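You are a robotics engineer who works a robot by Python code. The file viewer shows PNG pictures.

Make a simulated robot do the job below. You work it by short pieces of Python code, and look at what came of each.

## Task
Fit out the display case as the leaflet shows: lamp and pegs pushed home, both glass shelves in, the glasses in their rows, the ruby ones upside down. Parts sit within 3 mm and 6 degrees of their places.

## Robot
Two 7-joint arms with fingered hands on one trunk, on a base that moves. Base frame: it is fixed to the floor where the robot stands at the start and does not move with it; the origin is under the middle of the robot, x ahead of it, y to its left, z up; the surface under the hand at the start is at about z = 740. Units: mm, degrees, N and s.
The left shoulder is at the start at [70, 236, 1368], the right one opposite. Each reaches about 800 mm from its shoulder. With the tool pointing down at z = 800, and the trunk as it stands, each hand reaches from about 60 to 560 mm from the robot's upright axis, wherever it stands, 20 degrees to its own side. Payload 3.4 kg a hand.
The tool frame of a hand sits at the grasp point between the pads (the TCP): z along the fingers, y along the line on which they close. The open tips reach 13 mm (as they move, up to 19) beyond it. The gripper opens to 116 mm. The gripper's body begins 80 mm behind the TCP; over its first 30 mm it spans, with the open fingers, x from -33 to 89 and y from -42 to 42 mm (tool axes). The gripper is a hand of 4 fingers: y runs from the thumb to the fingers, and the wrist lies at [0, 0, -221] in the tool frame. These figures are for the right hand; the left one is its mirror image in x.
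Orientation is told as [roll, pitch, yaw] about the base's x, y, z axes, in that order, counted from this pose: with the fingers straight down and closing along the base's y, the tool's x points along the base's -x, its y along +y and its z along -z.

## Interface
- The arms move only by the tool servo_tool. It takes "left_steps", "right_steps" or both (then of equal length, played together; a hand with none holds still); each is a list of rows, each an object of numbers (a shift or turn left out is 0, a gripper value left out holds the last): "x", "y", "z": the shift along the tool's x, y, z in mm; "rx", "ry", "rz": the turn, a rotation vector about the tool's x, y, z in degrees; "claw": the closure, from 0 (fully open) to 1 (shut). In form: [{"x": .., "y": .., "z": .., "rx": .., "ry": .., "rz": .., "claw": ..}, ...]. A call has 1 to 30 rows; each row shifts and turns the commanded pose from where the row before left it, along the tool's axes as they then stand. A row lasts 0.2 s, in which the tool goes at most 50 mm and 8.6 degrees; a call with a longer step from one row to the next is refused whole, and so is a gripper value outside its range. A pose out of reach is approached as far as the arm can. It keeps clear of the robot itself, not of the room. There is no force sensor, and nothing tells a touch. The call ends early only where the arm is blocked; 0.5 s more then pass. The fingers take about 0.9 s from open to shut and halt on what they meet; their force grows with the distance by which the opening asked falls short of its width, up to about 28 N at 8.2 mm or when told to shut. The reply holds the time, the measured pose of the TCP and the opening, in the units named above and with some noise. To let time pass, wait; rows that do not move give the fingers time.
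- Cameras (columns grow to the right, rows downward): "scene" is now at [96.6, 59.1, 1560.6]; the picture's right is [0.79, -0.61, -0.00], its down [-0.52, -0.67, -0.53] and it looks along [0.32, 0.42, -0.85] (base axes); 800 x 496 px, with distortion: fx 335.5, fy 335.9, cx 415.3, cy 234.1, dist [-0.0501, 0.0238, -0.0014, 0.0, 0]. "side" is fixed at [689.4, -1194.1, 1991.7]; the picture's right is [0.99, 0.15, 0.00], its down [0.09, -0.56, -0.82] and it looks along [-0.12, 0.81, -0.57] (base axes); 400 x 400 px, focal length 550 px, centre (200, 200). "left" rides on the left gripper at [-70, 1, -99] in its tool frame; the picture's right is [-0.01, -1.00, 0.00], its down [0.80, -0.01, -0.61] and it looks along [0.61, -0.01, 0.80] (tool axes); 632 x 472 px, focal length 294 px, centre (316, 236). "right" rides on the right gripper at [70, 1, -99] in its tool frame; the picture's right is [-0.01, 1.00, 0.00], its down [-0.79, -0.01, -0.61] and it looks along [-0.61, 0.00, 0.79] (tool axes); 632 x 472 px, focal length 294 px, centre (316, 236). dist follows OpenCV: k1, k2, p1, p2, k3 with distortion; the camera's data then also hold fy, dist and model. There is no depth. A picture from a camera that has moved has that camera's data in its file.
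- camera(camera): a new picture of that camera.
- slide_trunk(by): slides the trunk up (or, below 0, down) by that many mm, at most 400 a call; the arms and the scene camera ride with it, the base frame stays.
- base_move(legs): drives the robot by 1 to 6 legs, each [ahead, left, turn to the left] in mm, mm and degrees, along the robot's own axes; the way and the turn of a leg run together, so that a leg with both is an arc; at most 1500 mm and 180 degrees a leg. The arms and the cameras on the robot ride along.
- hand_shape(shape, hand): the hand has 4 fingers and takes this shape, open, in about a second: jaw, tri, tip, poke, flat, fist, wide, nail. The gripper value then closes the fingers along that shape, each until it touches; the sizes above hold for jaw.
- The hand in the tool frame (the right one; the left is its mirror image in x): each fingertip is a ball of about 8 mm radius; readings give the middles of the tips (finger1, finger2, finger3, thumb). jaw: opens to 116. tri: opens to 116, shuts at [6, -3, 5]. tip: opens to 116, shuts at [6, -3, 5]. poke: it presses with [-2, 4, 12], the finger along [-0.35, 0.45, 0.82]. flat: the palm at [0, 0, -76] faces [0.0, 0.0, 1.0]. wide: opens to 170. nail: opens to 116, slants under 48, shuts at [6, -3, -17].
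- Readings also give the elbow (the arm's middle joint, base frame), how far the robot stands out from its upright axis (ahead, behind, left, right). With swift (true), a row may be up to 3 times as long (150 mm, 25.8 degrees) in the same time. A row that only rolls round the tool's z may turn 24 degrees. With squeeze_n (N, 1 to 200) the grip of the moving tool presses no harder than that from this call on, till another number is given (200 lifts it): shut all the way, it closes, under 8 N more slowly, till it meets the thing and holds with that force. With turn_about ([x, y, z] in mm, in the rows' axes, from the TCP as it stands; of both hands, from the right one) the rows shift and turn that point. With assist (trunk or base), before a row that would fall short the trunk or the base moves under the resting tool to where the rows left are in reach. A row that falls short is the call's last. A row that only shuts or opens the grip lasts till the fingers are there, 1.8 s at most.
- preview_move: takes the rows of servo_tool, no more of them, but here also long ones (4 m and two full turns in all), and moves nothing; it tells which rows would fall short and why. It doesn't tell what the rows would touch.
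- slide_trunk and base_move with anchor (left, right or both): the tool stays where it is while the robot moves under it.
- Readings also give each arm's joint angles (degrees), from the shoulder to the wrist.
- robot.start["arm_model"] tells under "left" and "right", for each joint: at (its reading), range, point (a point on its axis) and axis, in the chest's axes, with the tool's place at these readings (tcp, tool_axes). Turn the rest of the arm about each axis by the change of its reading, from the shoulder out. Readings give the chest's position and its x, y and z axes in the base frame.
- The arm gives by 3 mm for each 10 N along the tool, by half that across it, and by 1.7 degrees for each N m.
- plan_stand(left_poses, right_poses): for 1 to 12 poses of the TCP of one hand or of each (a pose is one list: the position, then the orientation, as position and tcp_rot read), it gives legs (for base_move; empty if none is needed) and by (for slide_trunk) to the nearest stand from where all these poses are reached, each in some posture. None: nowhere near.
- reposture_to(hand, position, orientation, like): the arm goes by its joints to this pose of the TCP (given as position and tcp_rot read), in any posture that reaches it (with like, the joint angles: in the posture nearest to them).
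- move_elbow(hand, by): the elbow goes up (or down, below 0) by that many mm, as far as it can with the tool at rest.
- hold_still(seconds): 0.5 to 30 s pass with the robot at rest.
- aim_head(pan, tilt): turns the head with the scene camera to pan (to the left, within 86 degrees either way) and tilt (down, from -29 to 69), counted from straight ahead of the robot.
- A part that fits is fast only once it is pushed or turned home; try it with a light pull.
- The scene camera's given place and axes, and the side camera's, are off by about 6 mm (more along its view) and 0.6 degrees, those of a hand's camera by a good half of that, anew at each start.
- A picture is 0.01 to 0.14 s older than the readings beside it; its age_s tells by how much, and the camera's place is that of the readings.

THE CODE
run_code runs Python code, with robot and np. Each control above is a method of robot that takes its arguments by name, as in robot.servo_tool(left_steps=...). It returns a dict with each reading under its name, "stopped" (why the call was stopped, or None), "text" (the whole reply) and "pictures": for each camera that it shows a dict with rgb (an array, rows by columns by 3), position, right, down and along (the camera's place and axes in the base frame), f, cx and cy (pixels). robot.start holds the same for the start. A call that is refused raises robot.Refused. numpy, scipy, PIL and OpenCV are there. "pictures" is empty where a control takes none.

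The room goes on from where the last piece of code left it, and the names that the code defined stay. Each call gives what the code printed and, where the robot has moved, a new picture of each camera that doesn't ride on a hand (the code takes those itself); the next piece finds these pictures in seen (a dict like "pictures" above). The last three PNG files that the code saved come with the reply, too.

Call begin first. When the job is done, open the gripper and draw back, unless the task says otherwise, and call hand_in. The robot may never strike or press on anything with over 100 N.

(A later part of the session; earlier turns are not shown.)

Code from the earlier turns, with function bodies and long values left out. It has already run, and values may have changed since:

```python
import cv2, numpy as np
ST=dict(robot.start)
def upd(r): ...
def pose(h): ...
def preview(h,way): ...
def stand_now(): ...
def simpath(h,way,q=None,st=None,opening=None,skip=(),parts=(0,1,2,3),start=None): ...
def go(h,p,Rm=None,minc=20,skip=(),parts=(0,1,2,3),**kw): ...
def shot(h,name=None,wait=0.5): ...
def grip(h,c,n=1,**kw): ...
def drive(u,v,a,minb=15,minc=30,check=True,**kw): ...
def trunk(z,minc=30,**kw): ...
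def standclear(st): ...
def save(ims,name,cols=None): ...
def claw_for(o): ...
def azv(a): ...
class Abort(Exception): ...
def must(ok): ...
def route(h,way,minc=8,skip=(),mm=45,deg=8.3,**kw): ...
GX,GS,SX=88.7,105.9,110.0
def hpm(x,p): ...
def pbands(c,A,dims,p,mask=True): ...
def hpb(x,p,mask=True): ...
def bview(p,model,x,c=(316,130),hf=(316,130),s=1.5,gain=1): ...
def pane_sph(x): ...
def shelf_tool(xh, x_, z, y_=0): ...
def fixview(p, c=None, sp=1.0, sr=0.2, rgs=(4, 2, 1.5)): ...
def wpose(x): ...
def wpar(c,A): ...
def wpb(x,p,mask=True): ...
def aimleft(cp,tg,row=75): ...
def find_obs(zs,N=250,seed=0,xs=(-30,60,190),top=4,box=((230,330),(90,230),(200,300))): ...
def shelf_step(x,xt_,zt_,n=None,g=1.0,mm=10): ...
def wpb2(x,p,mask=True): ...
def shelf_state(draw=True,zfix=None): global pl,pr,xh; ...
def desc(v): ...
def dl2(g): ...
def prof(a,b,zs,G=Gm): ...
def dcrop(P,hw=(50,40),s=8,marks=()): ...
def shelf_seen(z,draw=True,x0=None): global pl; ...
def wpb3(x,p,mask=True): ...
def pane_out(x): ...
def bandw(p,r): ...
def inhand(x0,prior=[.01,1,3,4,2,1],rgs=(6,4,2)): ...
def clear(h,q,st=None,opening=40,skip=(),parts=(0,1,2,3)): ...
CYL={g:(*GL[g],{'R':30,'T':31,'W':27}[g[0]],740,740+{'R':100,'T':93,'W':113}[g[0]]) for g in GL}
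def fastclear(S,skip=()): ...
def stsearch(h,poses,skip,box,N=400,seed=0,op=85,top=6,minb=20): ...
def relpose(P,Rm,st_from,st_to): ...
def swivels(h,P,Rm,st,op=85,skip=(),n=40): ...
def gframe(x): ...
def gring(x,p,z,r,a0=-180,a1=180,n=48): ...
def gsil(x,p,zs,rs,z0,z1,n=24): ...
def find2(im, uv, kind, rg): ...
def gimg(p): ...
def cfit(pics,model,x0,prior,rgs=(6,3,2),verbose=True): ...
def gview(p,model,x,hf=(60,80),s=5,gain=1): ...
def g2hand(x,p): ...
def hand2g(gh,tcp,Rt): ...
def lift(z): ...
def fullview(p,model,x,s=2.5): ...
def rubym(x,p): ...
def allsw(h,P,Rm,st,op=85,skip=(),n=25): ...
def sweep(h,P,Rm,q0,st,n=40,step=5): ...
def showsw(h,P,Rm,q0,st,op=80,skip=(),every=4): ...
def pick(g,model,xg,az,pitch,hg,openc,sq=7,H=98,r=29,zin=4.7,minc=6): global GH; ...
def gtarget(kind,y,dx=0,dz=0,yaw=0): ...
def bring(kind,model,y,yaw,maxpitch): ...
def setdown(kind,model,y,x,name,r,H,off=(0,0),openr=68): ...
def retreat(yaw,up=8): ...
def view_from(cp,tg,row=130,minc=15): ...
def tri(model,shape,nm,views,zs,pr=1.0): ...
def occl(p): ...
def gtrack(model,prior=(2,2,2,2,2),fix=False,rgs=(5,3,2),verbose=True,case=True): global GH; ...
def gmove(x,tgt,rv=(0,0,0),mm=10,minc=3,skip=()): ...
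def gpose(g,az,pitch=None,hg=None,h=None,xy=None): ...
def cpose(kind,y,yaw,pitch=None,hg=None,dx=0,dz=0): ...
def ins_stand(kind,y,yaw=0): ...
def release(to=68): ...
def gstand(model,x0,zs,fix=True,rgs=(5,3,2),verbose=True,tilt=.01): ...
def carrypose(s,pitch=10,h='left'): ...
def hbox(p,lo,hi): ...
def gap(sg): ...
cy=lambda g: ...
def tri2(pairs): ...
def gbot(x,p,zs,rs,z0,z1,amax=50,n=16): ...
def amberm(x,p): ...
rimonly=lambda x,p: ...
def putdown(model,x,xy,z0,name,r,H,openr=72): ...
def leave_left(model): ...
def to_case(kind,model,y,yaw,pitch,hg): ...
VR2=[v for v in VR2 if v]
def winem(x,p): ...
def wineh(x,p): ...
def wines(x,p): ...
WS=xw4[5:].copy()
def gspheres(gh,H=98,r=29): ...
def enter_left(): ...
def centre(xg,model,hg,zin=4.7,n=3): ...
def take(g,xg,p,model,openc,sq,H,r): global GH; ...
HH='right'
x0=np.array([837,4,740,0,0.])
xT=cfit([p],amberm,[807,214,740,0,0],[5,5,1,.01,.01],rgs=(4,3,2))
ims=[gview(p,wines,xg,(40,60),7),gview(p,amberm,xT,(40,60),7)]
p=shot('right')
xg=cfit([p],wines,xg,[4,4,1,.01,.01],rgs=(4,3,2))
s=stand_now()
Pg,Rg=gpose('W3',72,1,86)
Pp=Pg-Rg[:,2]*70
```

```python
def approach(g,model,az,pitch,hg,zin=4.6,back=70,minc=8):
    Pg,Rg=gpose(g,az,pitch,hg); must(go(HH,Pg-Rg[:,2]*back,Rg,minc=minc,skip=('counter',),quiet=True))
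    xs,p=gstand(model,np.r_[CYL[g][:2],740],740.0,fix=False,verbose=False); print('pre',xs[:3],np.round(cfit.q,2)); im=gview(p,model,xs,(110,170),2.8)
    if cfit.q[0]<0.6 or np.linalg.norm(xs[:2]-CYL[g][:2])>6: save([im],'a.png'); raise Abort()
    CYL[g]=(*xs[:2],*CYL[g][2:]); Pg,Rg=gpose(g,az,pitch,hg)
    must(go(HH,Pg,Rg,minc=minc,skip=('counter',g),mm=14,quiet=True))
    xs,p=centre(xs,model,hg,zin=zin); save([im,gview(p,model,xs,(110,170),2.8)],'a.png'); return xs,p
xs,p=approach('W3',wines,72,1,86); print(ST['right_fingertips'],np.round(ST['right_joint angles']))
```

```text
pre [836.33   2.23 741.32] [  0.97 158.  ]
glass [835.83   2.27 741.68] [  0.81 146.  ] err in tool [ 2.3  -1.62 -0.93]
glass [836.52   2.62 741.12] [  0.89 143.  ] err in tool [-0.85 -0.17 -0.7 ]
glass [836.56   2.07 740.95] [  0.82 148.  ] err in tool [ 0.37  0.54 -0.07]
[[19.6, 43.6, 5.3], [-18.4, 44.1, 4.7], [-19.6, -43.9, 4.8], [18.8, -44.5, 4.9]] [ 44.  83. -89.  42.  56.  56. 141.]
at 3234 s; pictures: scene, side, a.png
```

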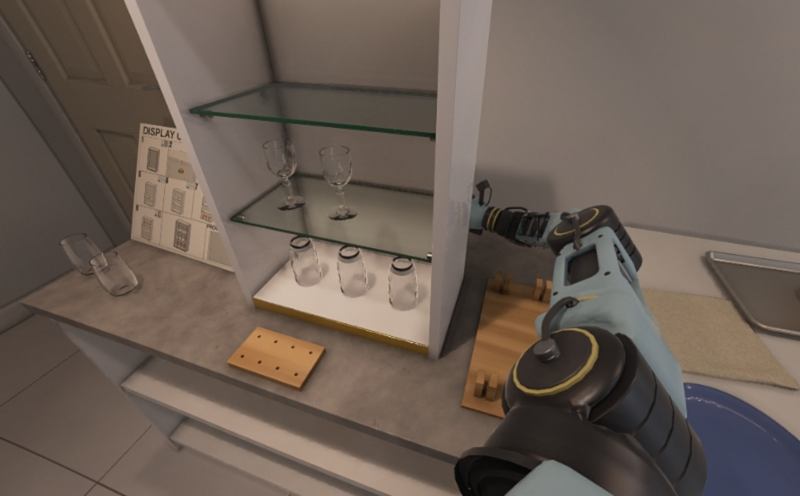

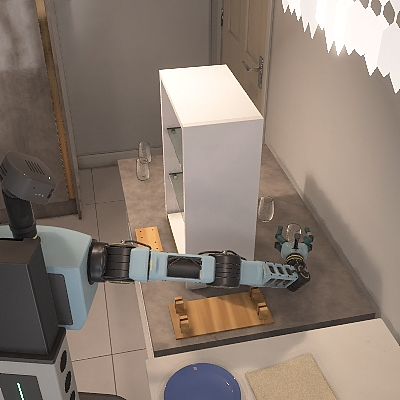

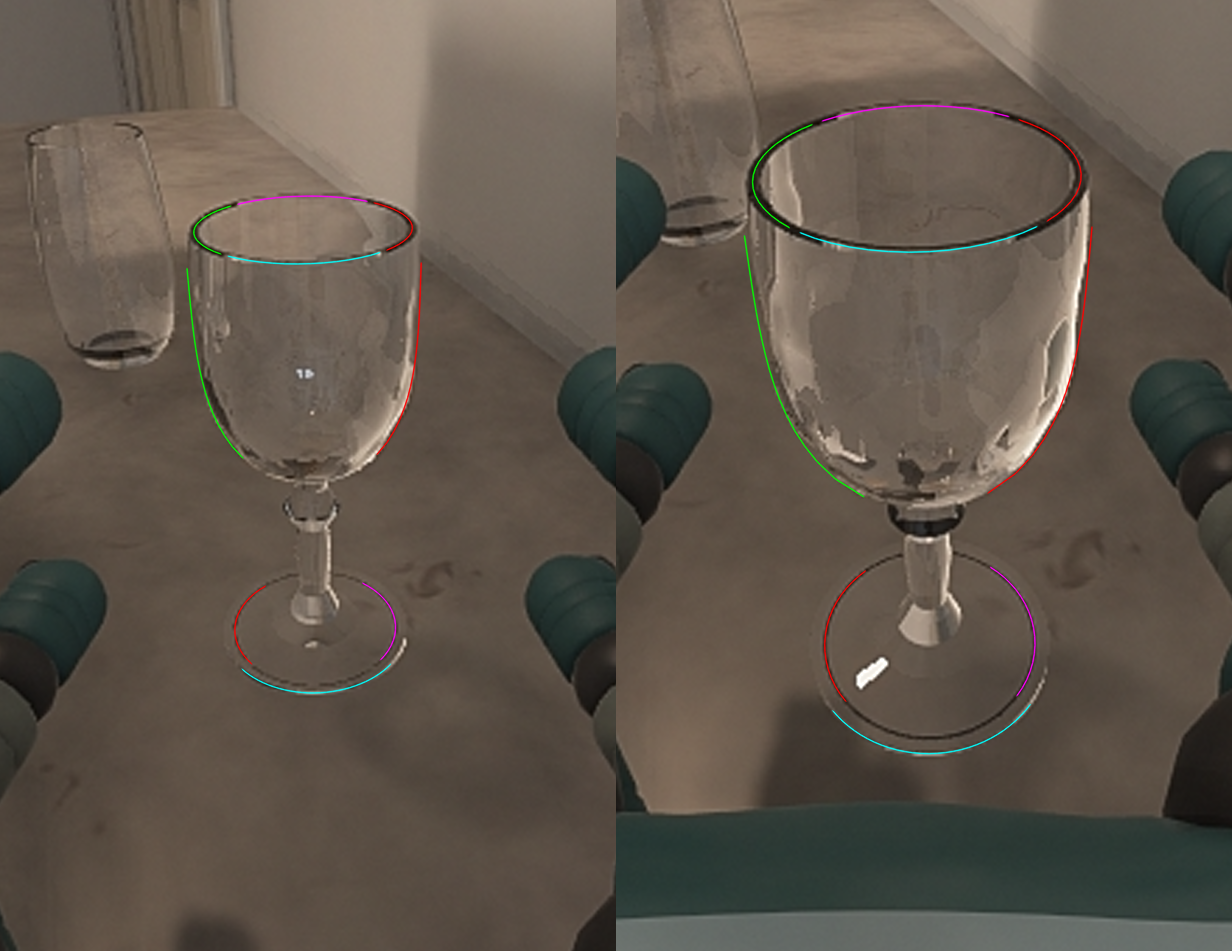

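```python
x=take('W3',xs,p,wineh,56,6,112,26)
```

```text
36.7 [[19.0, 29.0, 4.0], [-18.6, 24.5, 4.4], [-19.0, -21.9, 3.4], [19.1, -26.4, 3.6]]
glass [836.58   1.48 741.13] tilt [-0.07  0.34] q [ 0.82 91.  ] | hand [-85.36   0.84   5.3 ] -0.8 36.4 | fix None
glass [834.2    1.06 750.47] tilt [-0.33  0.34] q [ 0.85 91.  ] | hand [-85.42   0.74   5.26] -0.7 36.3 | fix None
glass [833.36   0.71 750.49] tilt [-0.61  0.62] q [ 0.79 90.  ] | hand [-85.37   0.11   4.56] -0.3 36.6 | fix None
[[19.0, 29.0, 4.0], [-19.3, 24.7, 4.4], [-19.0, -23.1, 3.7], [19.1, -26.4, 3.6]]
at 3248 s; pictures: scene, side, a.png
```

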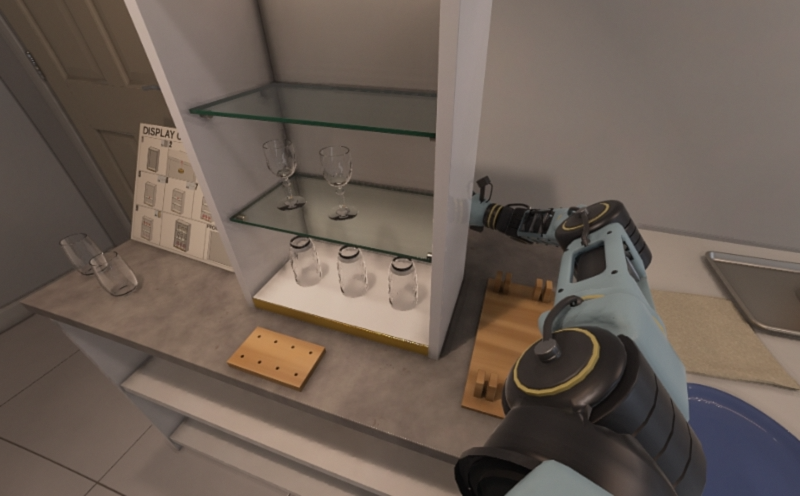

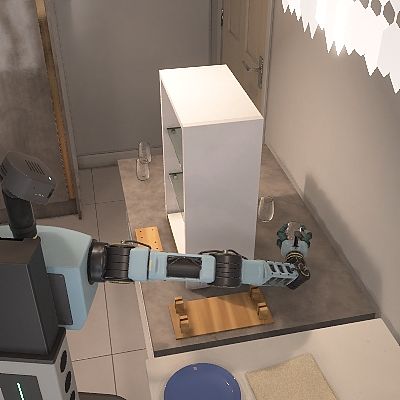

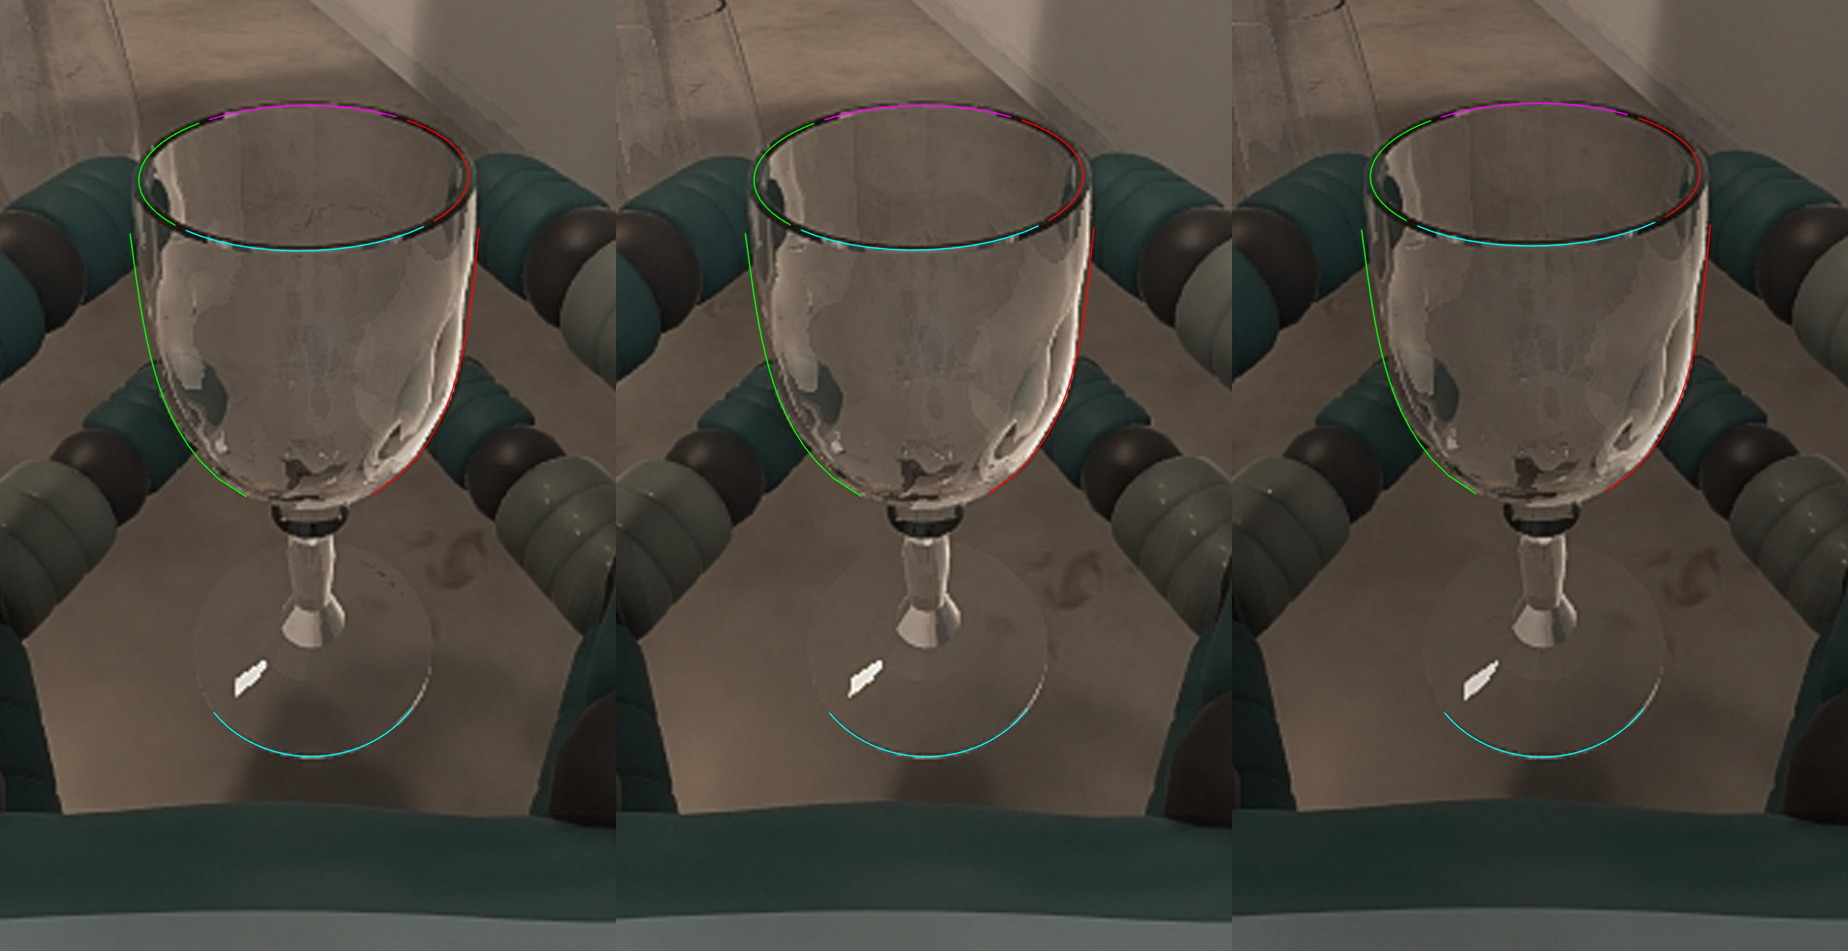

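```python
ps=[]
for k in range(3):
    upd(robot.hold_still(seconds=8)); x,p=gtrack(wineh,case=False); ps.append(gview(p,wineh,x,(110,170),2.8)); print(ST['right_fingertips'])
save(ps,'a.png')
```

```text
glass [833.88   1.   750.54] tilt [-0.43  0.38] q [ 0.85 94.  ] | hand [-85.35   0.52   5.12] -0.6 36.6 | fix None
[[19.0, 29.0, 4.0], [-18.9, 24.8, 4.7], [-19.0, -23.1, 3.7], [19.1, -26.4, 3.6]]
glass [833.88   1.12 750.57] tilt [-0.38  0.39] q [ 0.9 94. ] | hand [-85.33   0.47   5.11] -0.6 36.6 | fix None
[[19.0, 29.0, 4.0], [-18.9, 24.8, 4.7], [-19.0, -23.1, 3.7], [19.1, -26.4, 3.6]]
glass [833.95   1.15 750.57] tilt [-0.33  0.37] q [ 0.85 94.  ] | hand [-85.33   0.48   5.09] -0.6 36.6 | fix None
[[19.0, 29.0, 4.0], [-18.9, 24.8, 4.7], [-19.0, -23.1, 3.7], [19.1, -26.4, 3.6]]
at 3274 s; pictures: scene, side, a.png
```

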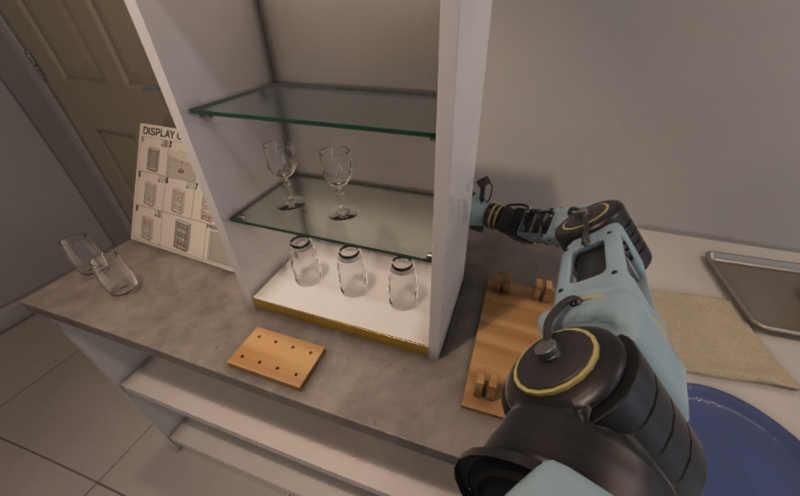

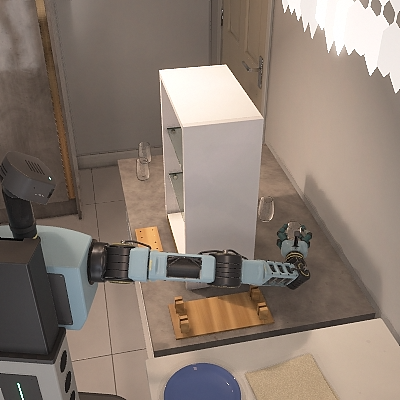

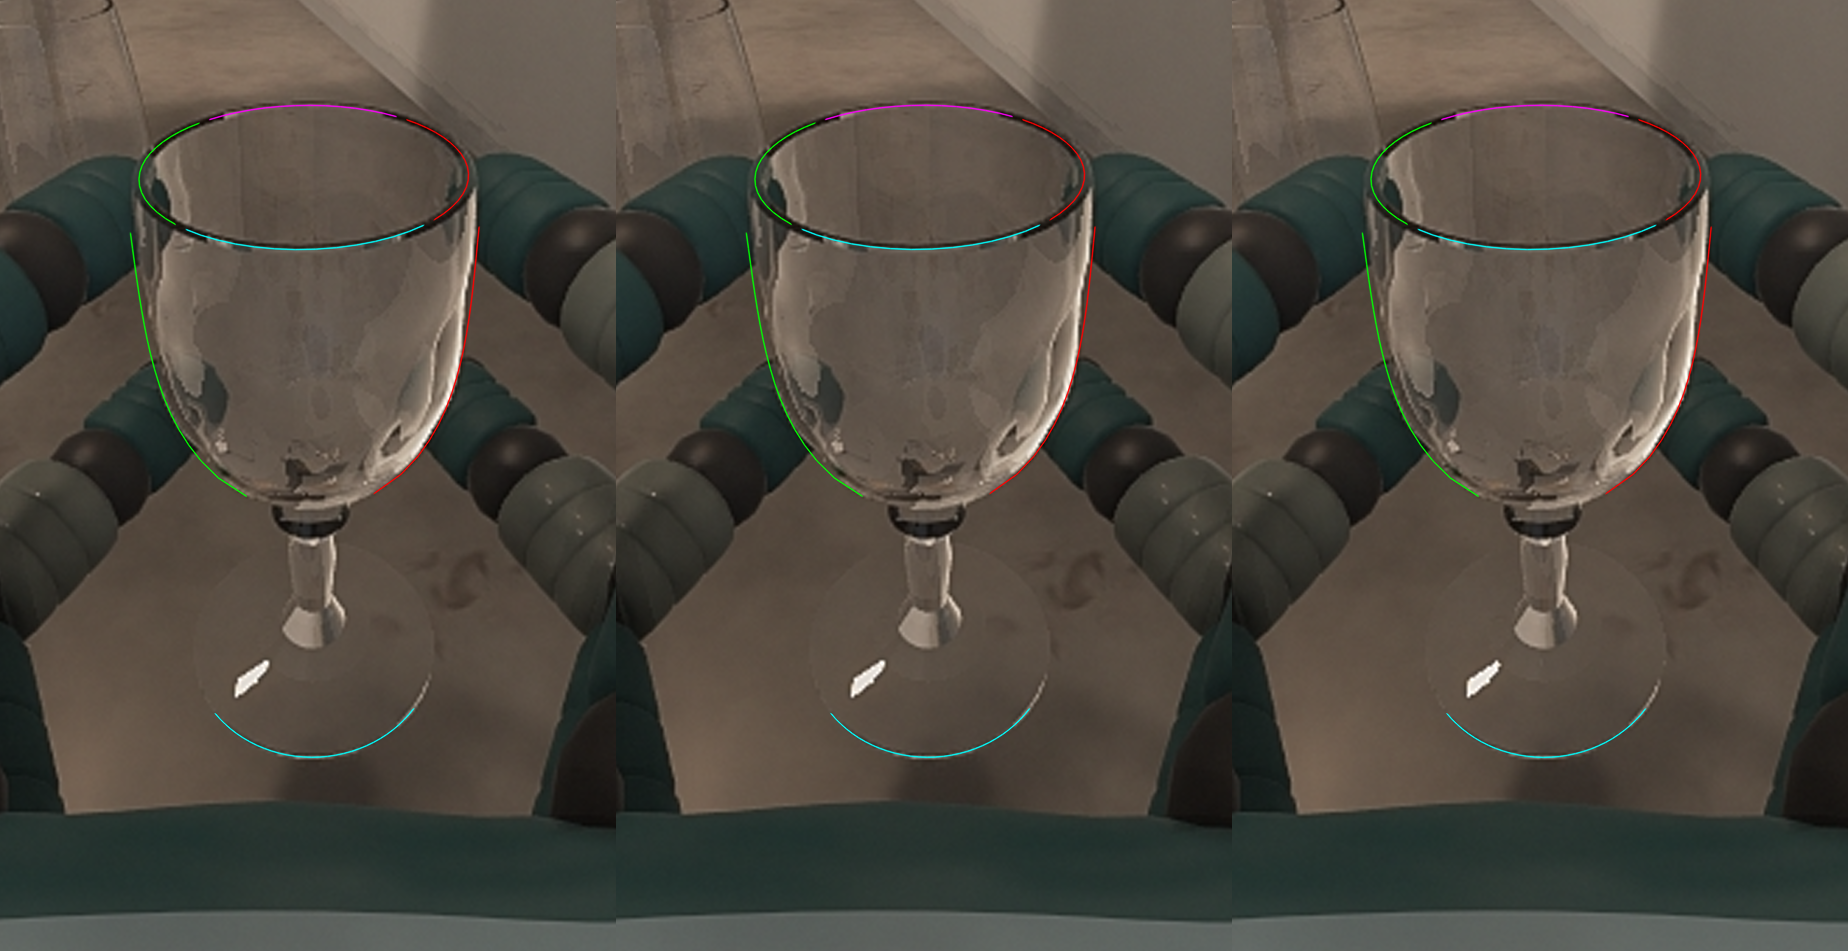

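```python
s0=np.array(stand_now())
cs=[min(clear(h,ST[h+'_joint angles'],tuple(np.r_[s0[:3],zz]),ST[h+'_opening'],skip=('counter',)) for h in ('left','right')) for zz in np.linspace(s0[3],1200,9)]
print(cs); assert min(c[0] for c in cs)>25
lift(1200)
p0,Ra=pose('right'); must(route('right',[(p0-azv(72)*80,Ra)],mm=15,minc=25))
must(drive(-10,-412,73)); must(drive(-430,-420,73)); x,p=gtrack(wineh,case=False); print(np.round(ST['right_joint angles']))
```

```text
[(46.7, 'posts2', 1), (64.2, 'posts2', 1), (78.0, 'case_r', 1), (78.0, 'case_r', 1), (78.0, 'case_r', 1), (78.0, 'case_r', 1), (78.0, 'case_r', 1), (78.0, 'case_r', 1), (78.0, 'case_r', 1)]
chest 1200.9 None
base [  -6.56 -421.39   73.3 ]
base [-419.78 -420.09   73.2 ]
glass [ 392.   -238.63  927.  ] tilt [-0.17  0.38] q [ 0.9 92. ] | hand [-85.43   0.4    5.41] -0.7 36.6 | fix None
[ 37.  97. -94.  60.  68.  63. 132.]
at 3285 s; pictures: scene, side
```

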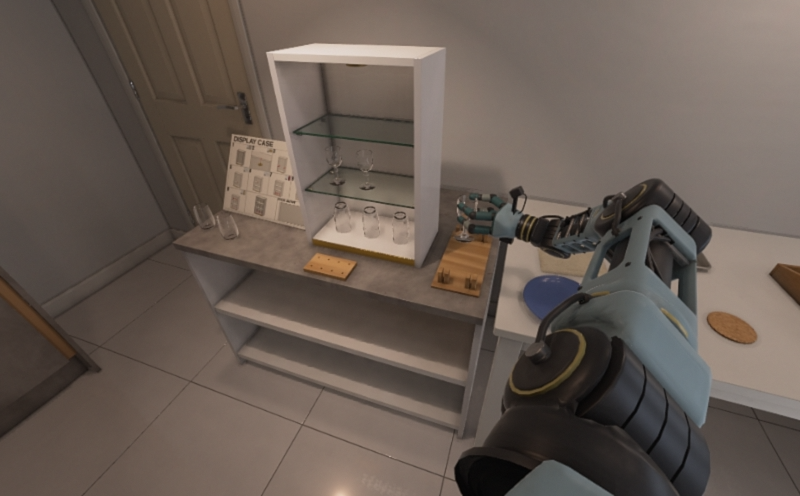

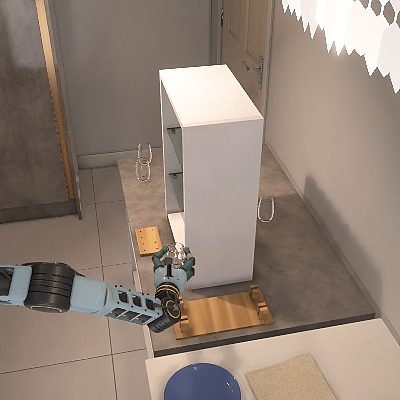

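```python
must(trunk(1433)); must(drive(-430,-420,0))
stI=ins_stand('W',-GS,-6); print(stI)
Pp,Rp=cpose('W',-GS,-6,pitch=1,hg=86,dx=-180,dz=25); P1,R1_=relpose(Pp,Rp,stI,stand_now())
print(P1,pose('right')[0],simpath('right',[(P1,R1_)]),preview('right',[(P1,R1_)]))
o=showsw('right',Pp,Rp,simpath('right',[(P1,R1_)])[2],stI,op=40)
```

```text
chest 1431.3
base [-431.05 -421.57    0.  ]
(-120, np.float64(316.99772039406355), 0, 1433)
[  38.48 -731.44 1059.68] [  -25.47 -1144.52  1243.5 ] (True, (298.0, 'table', 3), array([  34.89,   60.34, -101.22,  100.76,  115.73,   77.37,   47.13]), 37.63016904460949) every row is in reach
right fingertips at the last pose, as now bent (base frame): [[308.0, -695.0, 1079.0], [306.0, -690.0, 1041.0], [294.0, -645.0, 1041.0], [294.0, -642.0, 1079.0]]
    [  65.   50. -140.  101.  132.   92.   57.] 7 (262.9, 'case_t', 0) [ 112. -117. 1331.]
    [  49.   58. -119.  101.  122.   83.   50.] 28 (282.7, 'case_r', 1) [  67. -138. 1312.]
    [ 30.  61. -95. 101. 114.  75.  46.] 40 (287.7, 'case_r', 1) [  28. -144. 1294.]
    [ 11.  60. -72. 101. 107.  67.  43.] 43 (292.9, 'case_r', 1) [  -9. -142. 1276.]
    [ -6.  54. -49. 101.  99.  58.  41.] 43 (298.9, 'case_r', 1) [ -50. -129. 1254.]
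    [-19.  43. -29. 101.  88.  45.  40.] 43 (306.3, 'case_r', 1) [ -95.  -97. 1228.]
    [-26.  29. -13. 101.  71.  31.  44.] 40 (313.5, 'case_r', 1) [-132.  -45. 1203.]
    [-28.  16.  -3. 101.  49.  21.  57.] 38 (316.4, 'shelf2', 1) [-149.    5. 1188.]
    [-28.   8.   3. 101.  25.  17.  75.] 31 (317.1, 'shelf2', 1) [-152.   39. 1181.]
    [-28.   2.   7. 101.   1.  15.  94.] 25 (317.0, 'shelf2', 1) [-151.   66. 1178.]
    [-27.  -4.  12. 101. -23.  17. 114.] 19 (316.4, 'shelf2', 1) [-147.   92. 1176.]
    [-25. -11.  18. 101. -47.  21. 132.] 12 (315.1, 'shelf2', 1) [-138.  125. 1176.]
at 3293 s; pictures: scene, side
```

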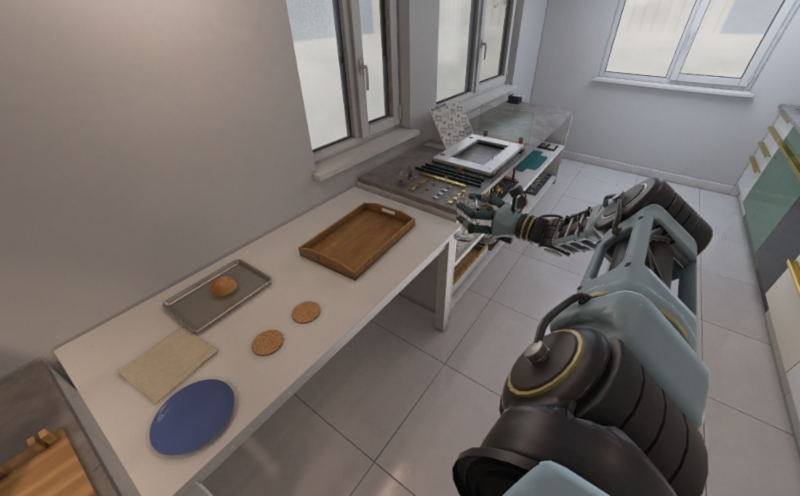

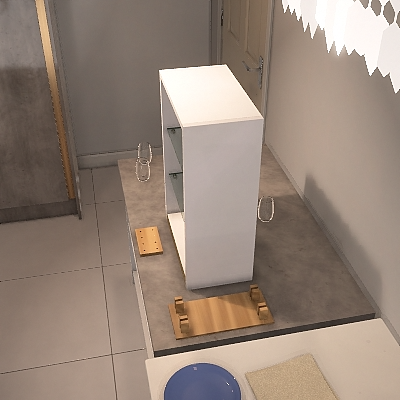

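```python
must(route('right',[(P1,R1_)],mm=20,deg=4)); print(np.round(ST['right_joint angles'])); x,p=gtrack(wineh,case=False)
upd(robot.move_elbow(hand='right',by=-70)); print(np.round(ST['right_joint angles'])); x,p=gtrack(wineh,case=False)
upd(robot.aim_head(pan=-25,tilt=45))
must(drive(-330,stI[1],0)); must(drive(stI[0],stI[1],0,minc=20))
x,p=gtrack(wineh,fix=True); save([fullview(p,wineh,x)],'a.png')
```

```text
[ 33.  61. -99. 101. 115.  77.  47.]
glass [  43.04 -731.74  975.91] tilt [0.12 0.13] q [ 0.82 95.  ] | hand [-85.35   0.42   6.23] -0.9 36.0 | fix None
[-17.  47. -33. 102.  91.  48.  39.]
glass [  42.66 -731.29  976.24] tilt [0.14 0.13] q [ 0.83 95.  ] | hand [-85.28   0.01   6.24] -0.9 36.4 | fix None
base [-328.96  332.42   -0.1 ]
base [-129.92  317.11    0.1 ]
glass [-100.23  -88.99  976.48] tilt [0.14 0.22] q [ 0.87 86.  ] | hand [-85.1    0.16   5.7 ] -0.8 36.2 | fix (array([-0.7, -0.2, -0.1,  0.1,  0. , -0. ]), 154, 0.15)
at 3312 s; pictures: scene, side, a.png
```

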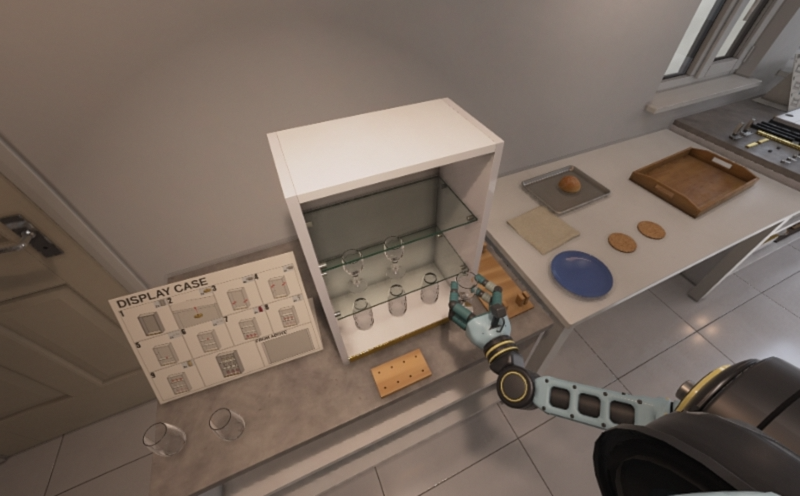

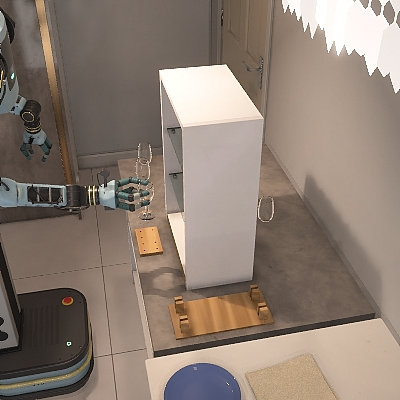

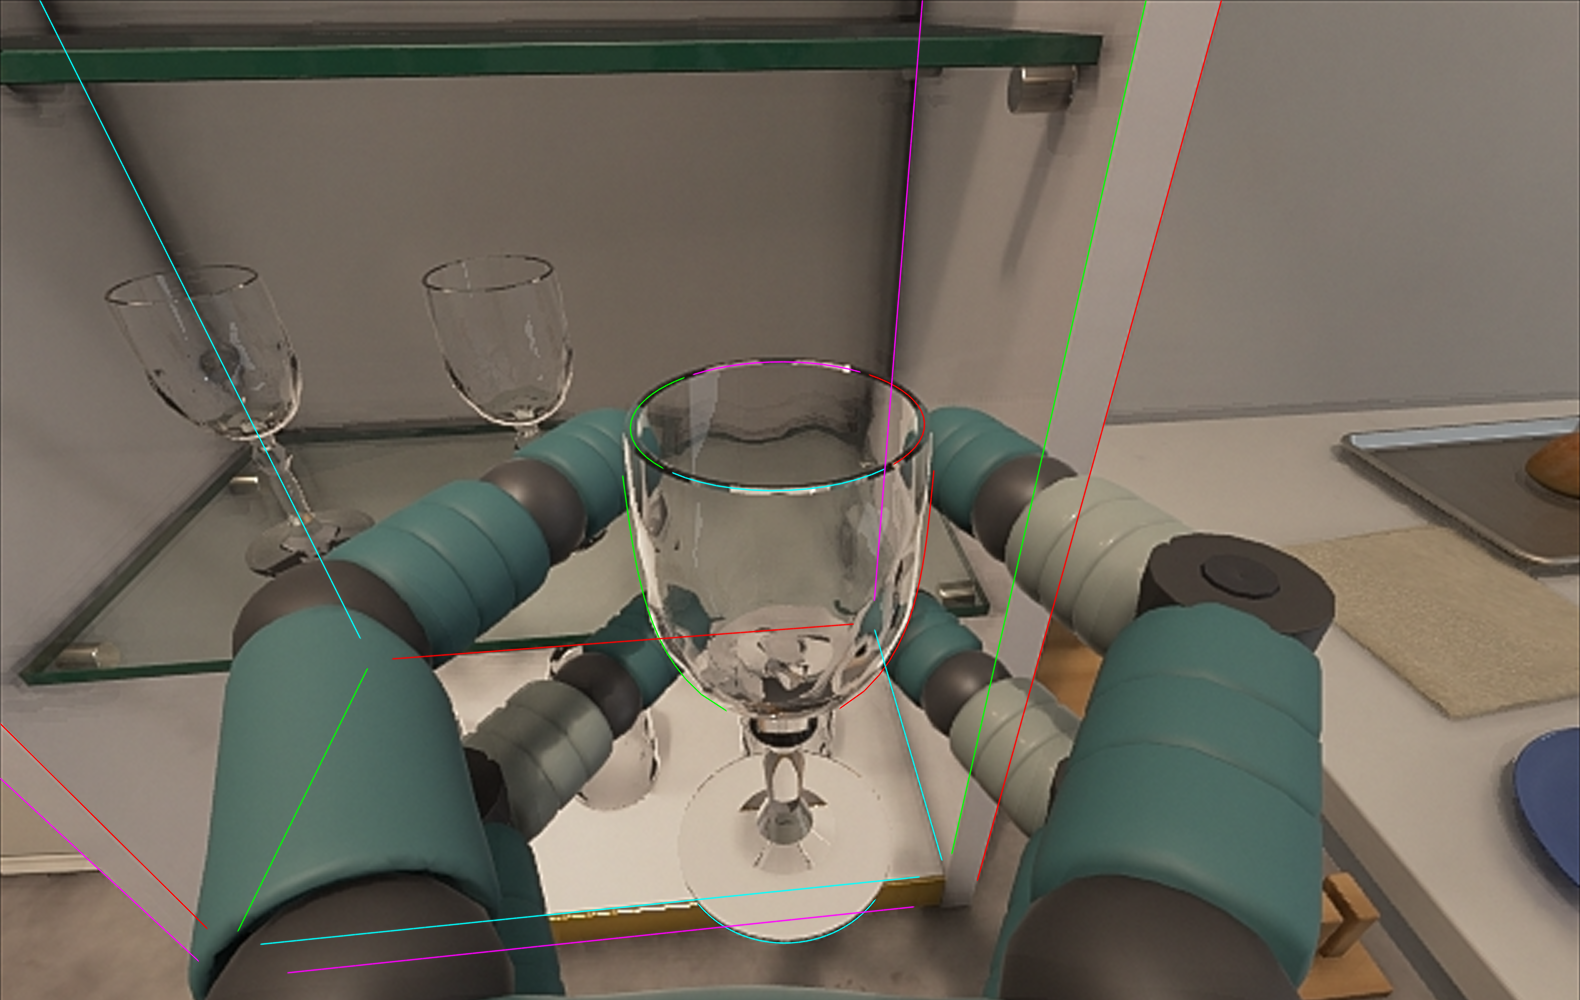

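```python
x=bring('W',wineh,-GS,-6,3); print(x)
```

```text
glass [-99.87 -89.05 976.38] tilt [0.13 0.02] q [ 0.84 89.  ] | hand [-85.01   0.14   5.91] -1.0 35.8 | fix (array([-0.4, -0.1, -0.3,  0.1,  0. ,  0. ]), 161, 0.16)
glass [-48.08 -92.   960.58] tilt [ 0.07 -0.09] q [  0.89 106.  ] | hand [-85.15   0.2    6.74] -1.3 35.8 | fix (array([-0.1,  0.2,  0.2, -0.1,  0.2, -0. ]), 71, 0.21)
clear (4.2, 'shelf1', 3)
glass [  42.66 -101.74  957.13] tilt [ 0.13 -0.21] q [  0.9 105. ] | hand [-85.05   0.18   6.65] -1.3 36.0 | fix None
clear (18.1, 'shelf2', 2)
glass [  89.52 -105.04  954.4 ] tilt [-0.05 -0.11] q [ 0.74 93.  ] | hand [-85.03   0.49   6.54] -1.2 35.9 | fix None
[533.94 -10.24 954.4   -0.05  -0.11]
at 3321 s; pictures: scene, side, a.png
```

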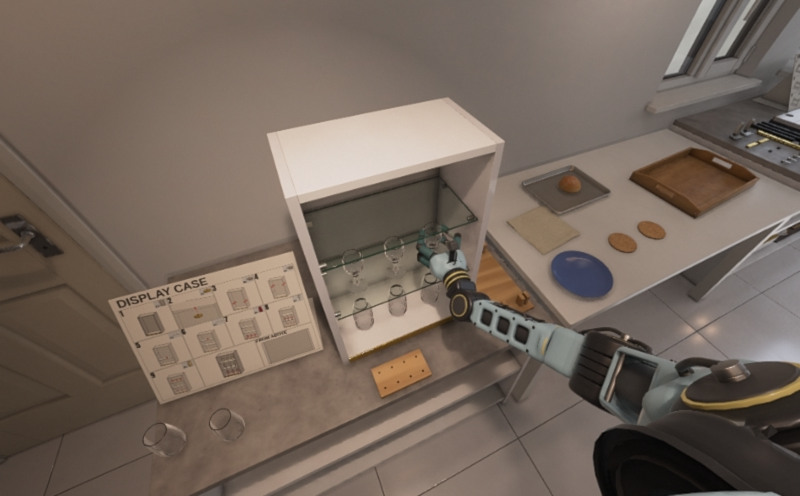

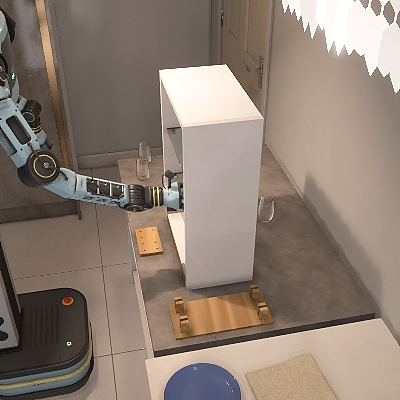

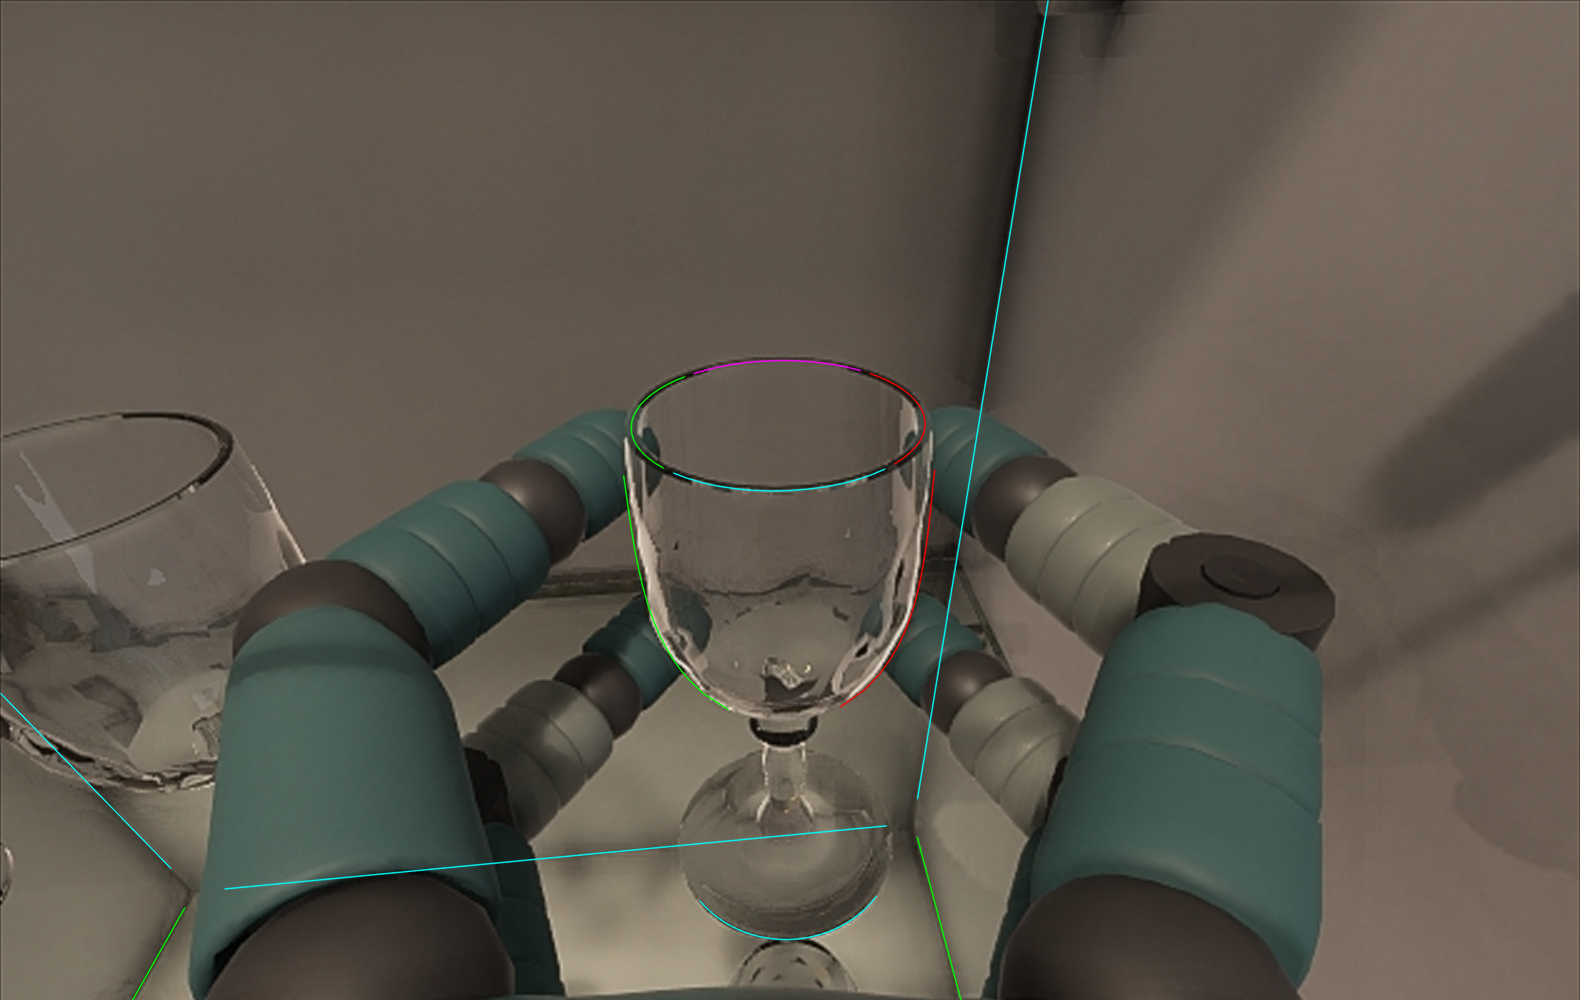

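```python
x=setdown('W',wineh,-GS,x,'Wa',26,112,off=(-0.2,0),openr=62); print(x)
```

```text
glass [  91.52 -106.87  951.16] tilt [-0.15 -0.74] q [ 0.83 96.  ] | hand [-85.29   0.54   8.32] -1.8 36.0 | fix None
glass [  87.66 -106.29  952.32] tilt [ 0.12 -0.47] q [  0.88 104.  ] | hand [-85.19   0.16   7.54] -1.5 36.1 | fix None
glass [  88.03 -105.12  953.12] tilt [ 0.05 -0.61] q [  0.82 105.  ] | hand [-85.19   0.23   7.83] -1.6 36.0 | fix None
glass [  87.75 -104.76  950.14] tilt [-0.09 -0.54] q [  0.93 103.  ] | hand [-84.55   0.44   7.07] -1.2 35.5 | fix None
open 61.3
stands [  87.75 -104.46  950.42] q [  0.82 125.  ] | fix None cam [ 427.   -2. 1107.]
[532.17  -9.67 950.42   0.    -0.  ]
at 3331 s; pictures: scene, side, a.png
```

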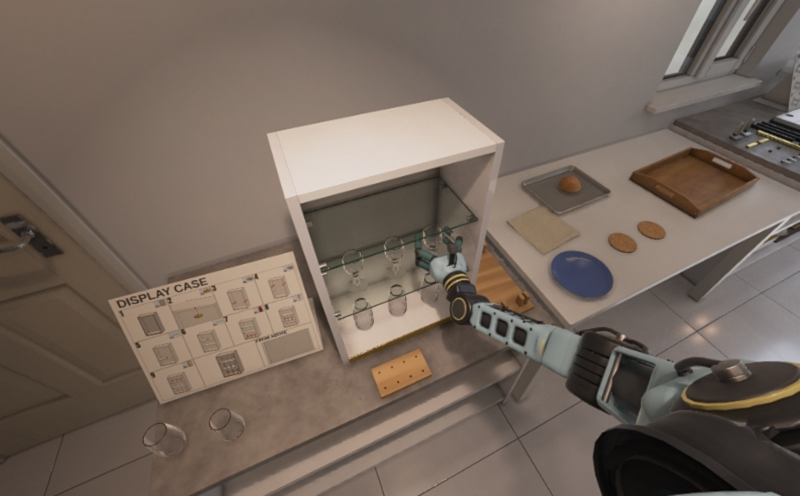

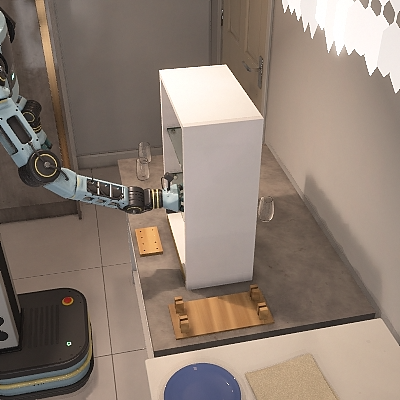

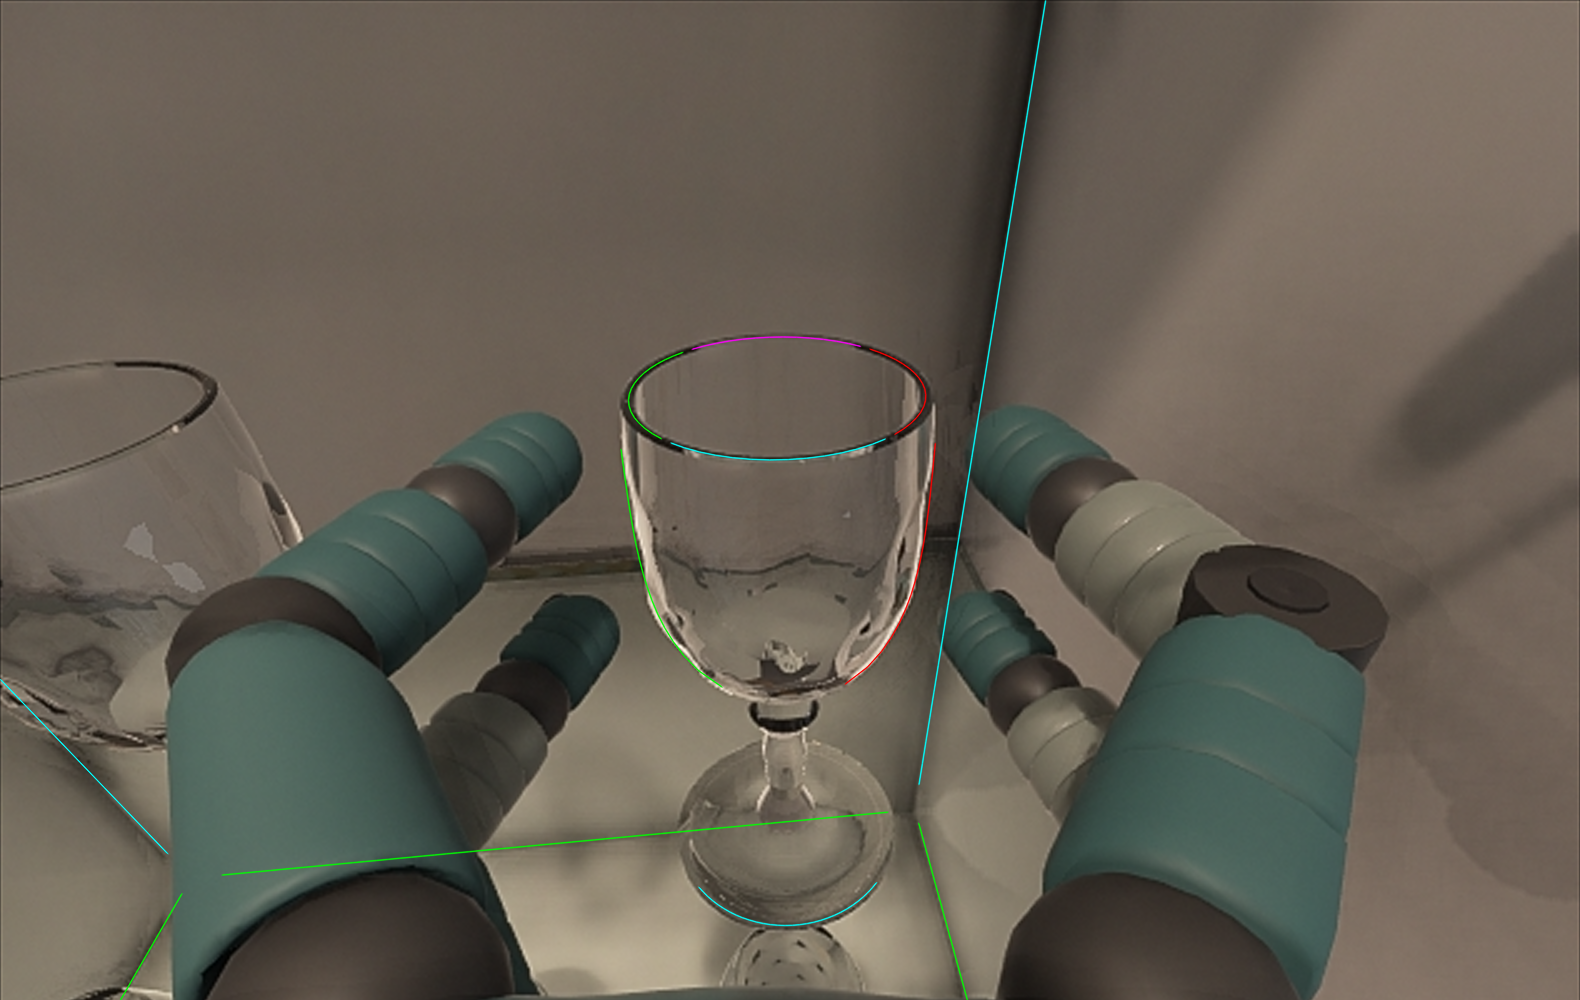

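```python
retreat(-6,up=3)
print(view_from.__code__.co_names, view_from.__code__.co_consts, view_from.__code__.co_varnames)
print(pose('right')[0],ST['right_opening'])
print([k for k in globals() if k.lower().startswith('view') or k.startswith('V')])
```

```text
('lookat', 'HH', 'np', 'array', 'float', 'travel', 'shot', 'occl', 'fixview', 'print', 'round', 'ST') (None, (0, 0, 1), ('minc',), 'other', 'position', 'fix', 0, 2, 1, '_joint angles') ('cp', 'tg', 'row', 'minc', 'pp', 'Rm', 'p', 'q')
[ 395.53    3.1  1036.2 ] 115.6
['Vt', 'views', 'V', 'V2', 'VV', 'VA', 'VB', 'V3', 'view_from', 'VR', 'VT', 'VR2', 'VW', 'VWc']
at 3336 s; pictures: scene, side
```

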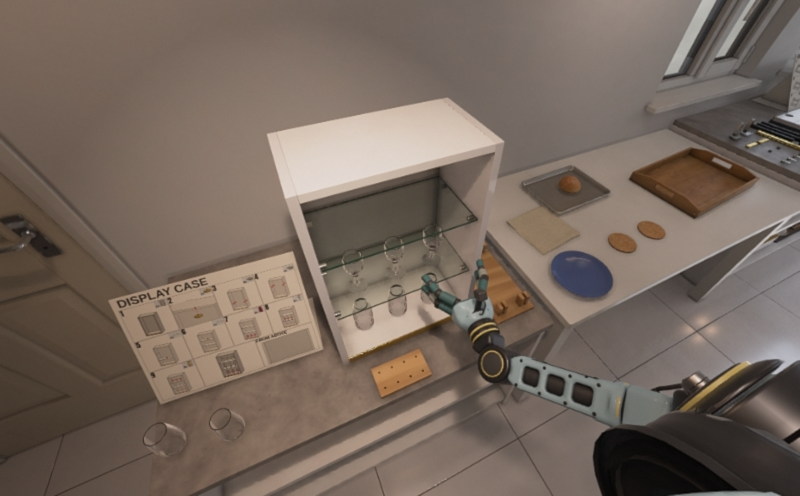

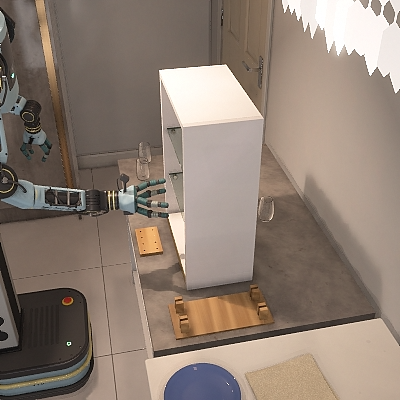

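```python
print([np.round(p['position']) for p in VR2])
VW3=[]
for cp in [(270,-50,1090),(255,95,1090),(270,240,1090)]:
    VW3.append(view_from(cp,(533,94+(cp[1]-94)*0.15,1005)))
XW={nm:tri(wineh,WS,nm,VW3,949.5) for nm in ('Wa','Wb','Wc')}
for i,nm in enumerate(XW): pass
save([gview(p,wineh,XW[nm],(50,75),4) for nm in XW for p in VW3],'a.png',3)
```

```text
[array([314., 175., 924.]), array([321.,  22., 906.])]
[ 270.  -52. 1091.] [-0.29 -0.64 -0.03 -0.07  0.12 -0.04] (170, 0.04304091645068836) [  7.  55. -57.  71.  48.  52.  95.]
[ 256.   95. 1092.] [-1.21  0.   -0.06 -0.11  0.05  0.06] (126, 0.09842097563465563) [ -8.  32. -41.  87.  77.  47.  42.]
[ 269.  242. 1091.] [-0.97  0.01  0.05  0.17  0.02  0.09] (173, 0.05356845620882295) [ -0.  -4. -39.  65.  75.  69.  24.]
Wa [  87.33 -104.97  950.39] [  0.81 256.  ] dshape [ 0.12 -0.18  0.    0.   -0.1  -5.65 -0.    0.01 -0.27 -0.49 -0.53  0.  ]
Wb [ 87.84   0.07 950.74] [  0.89 260.  ] dshape [-0.06 -0.11  0.    0.    2.93 -0.08  0.02 -0.09 -0.67 -0.77 -0.74  0.04]
Wc [ 88.63 105.48 950.46] [  0.83 247.  ] dshape [ 0.28 -0.07  0.    0.   -0.32 -6.01  0.01 -0.03 -0.37 -0.63 -0.42  0.02]
at 3344 s; pictures: scene, side, a.png
```

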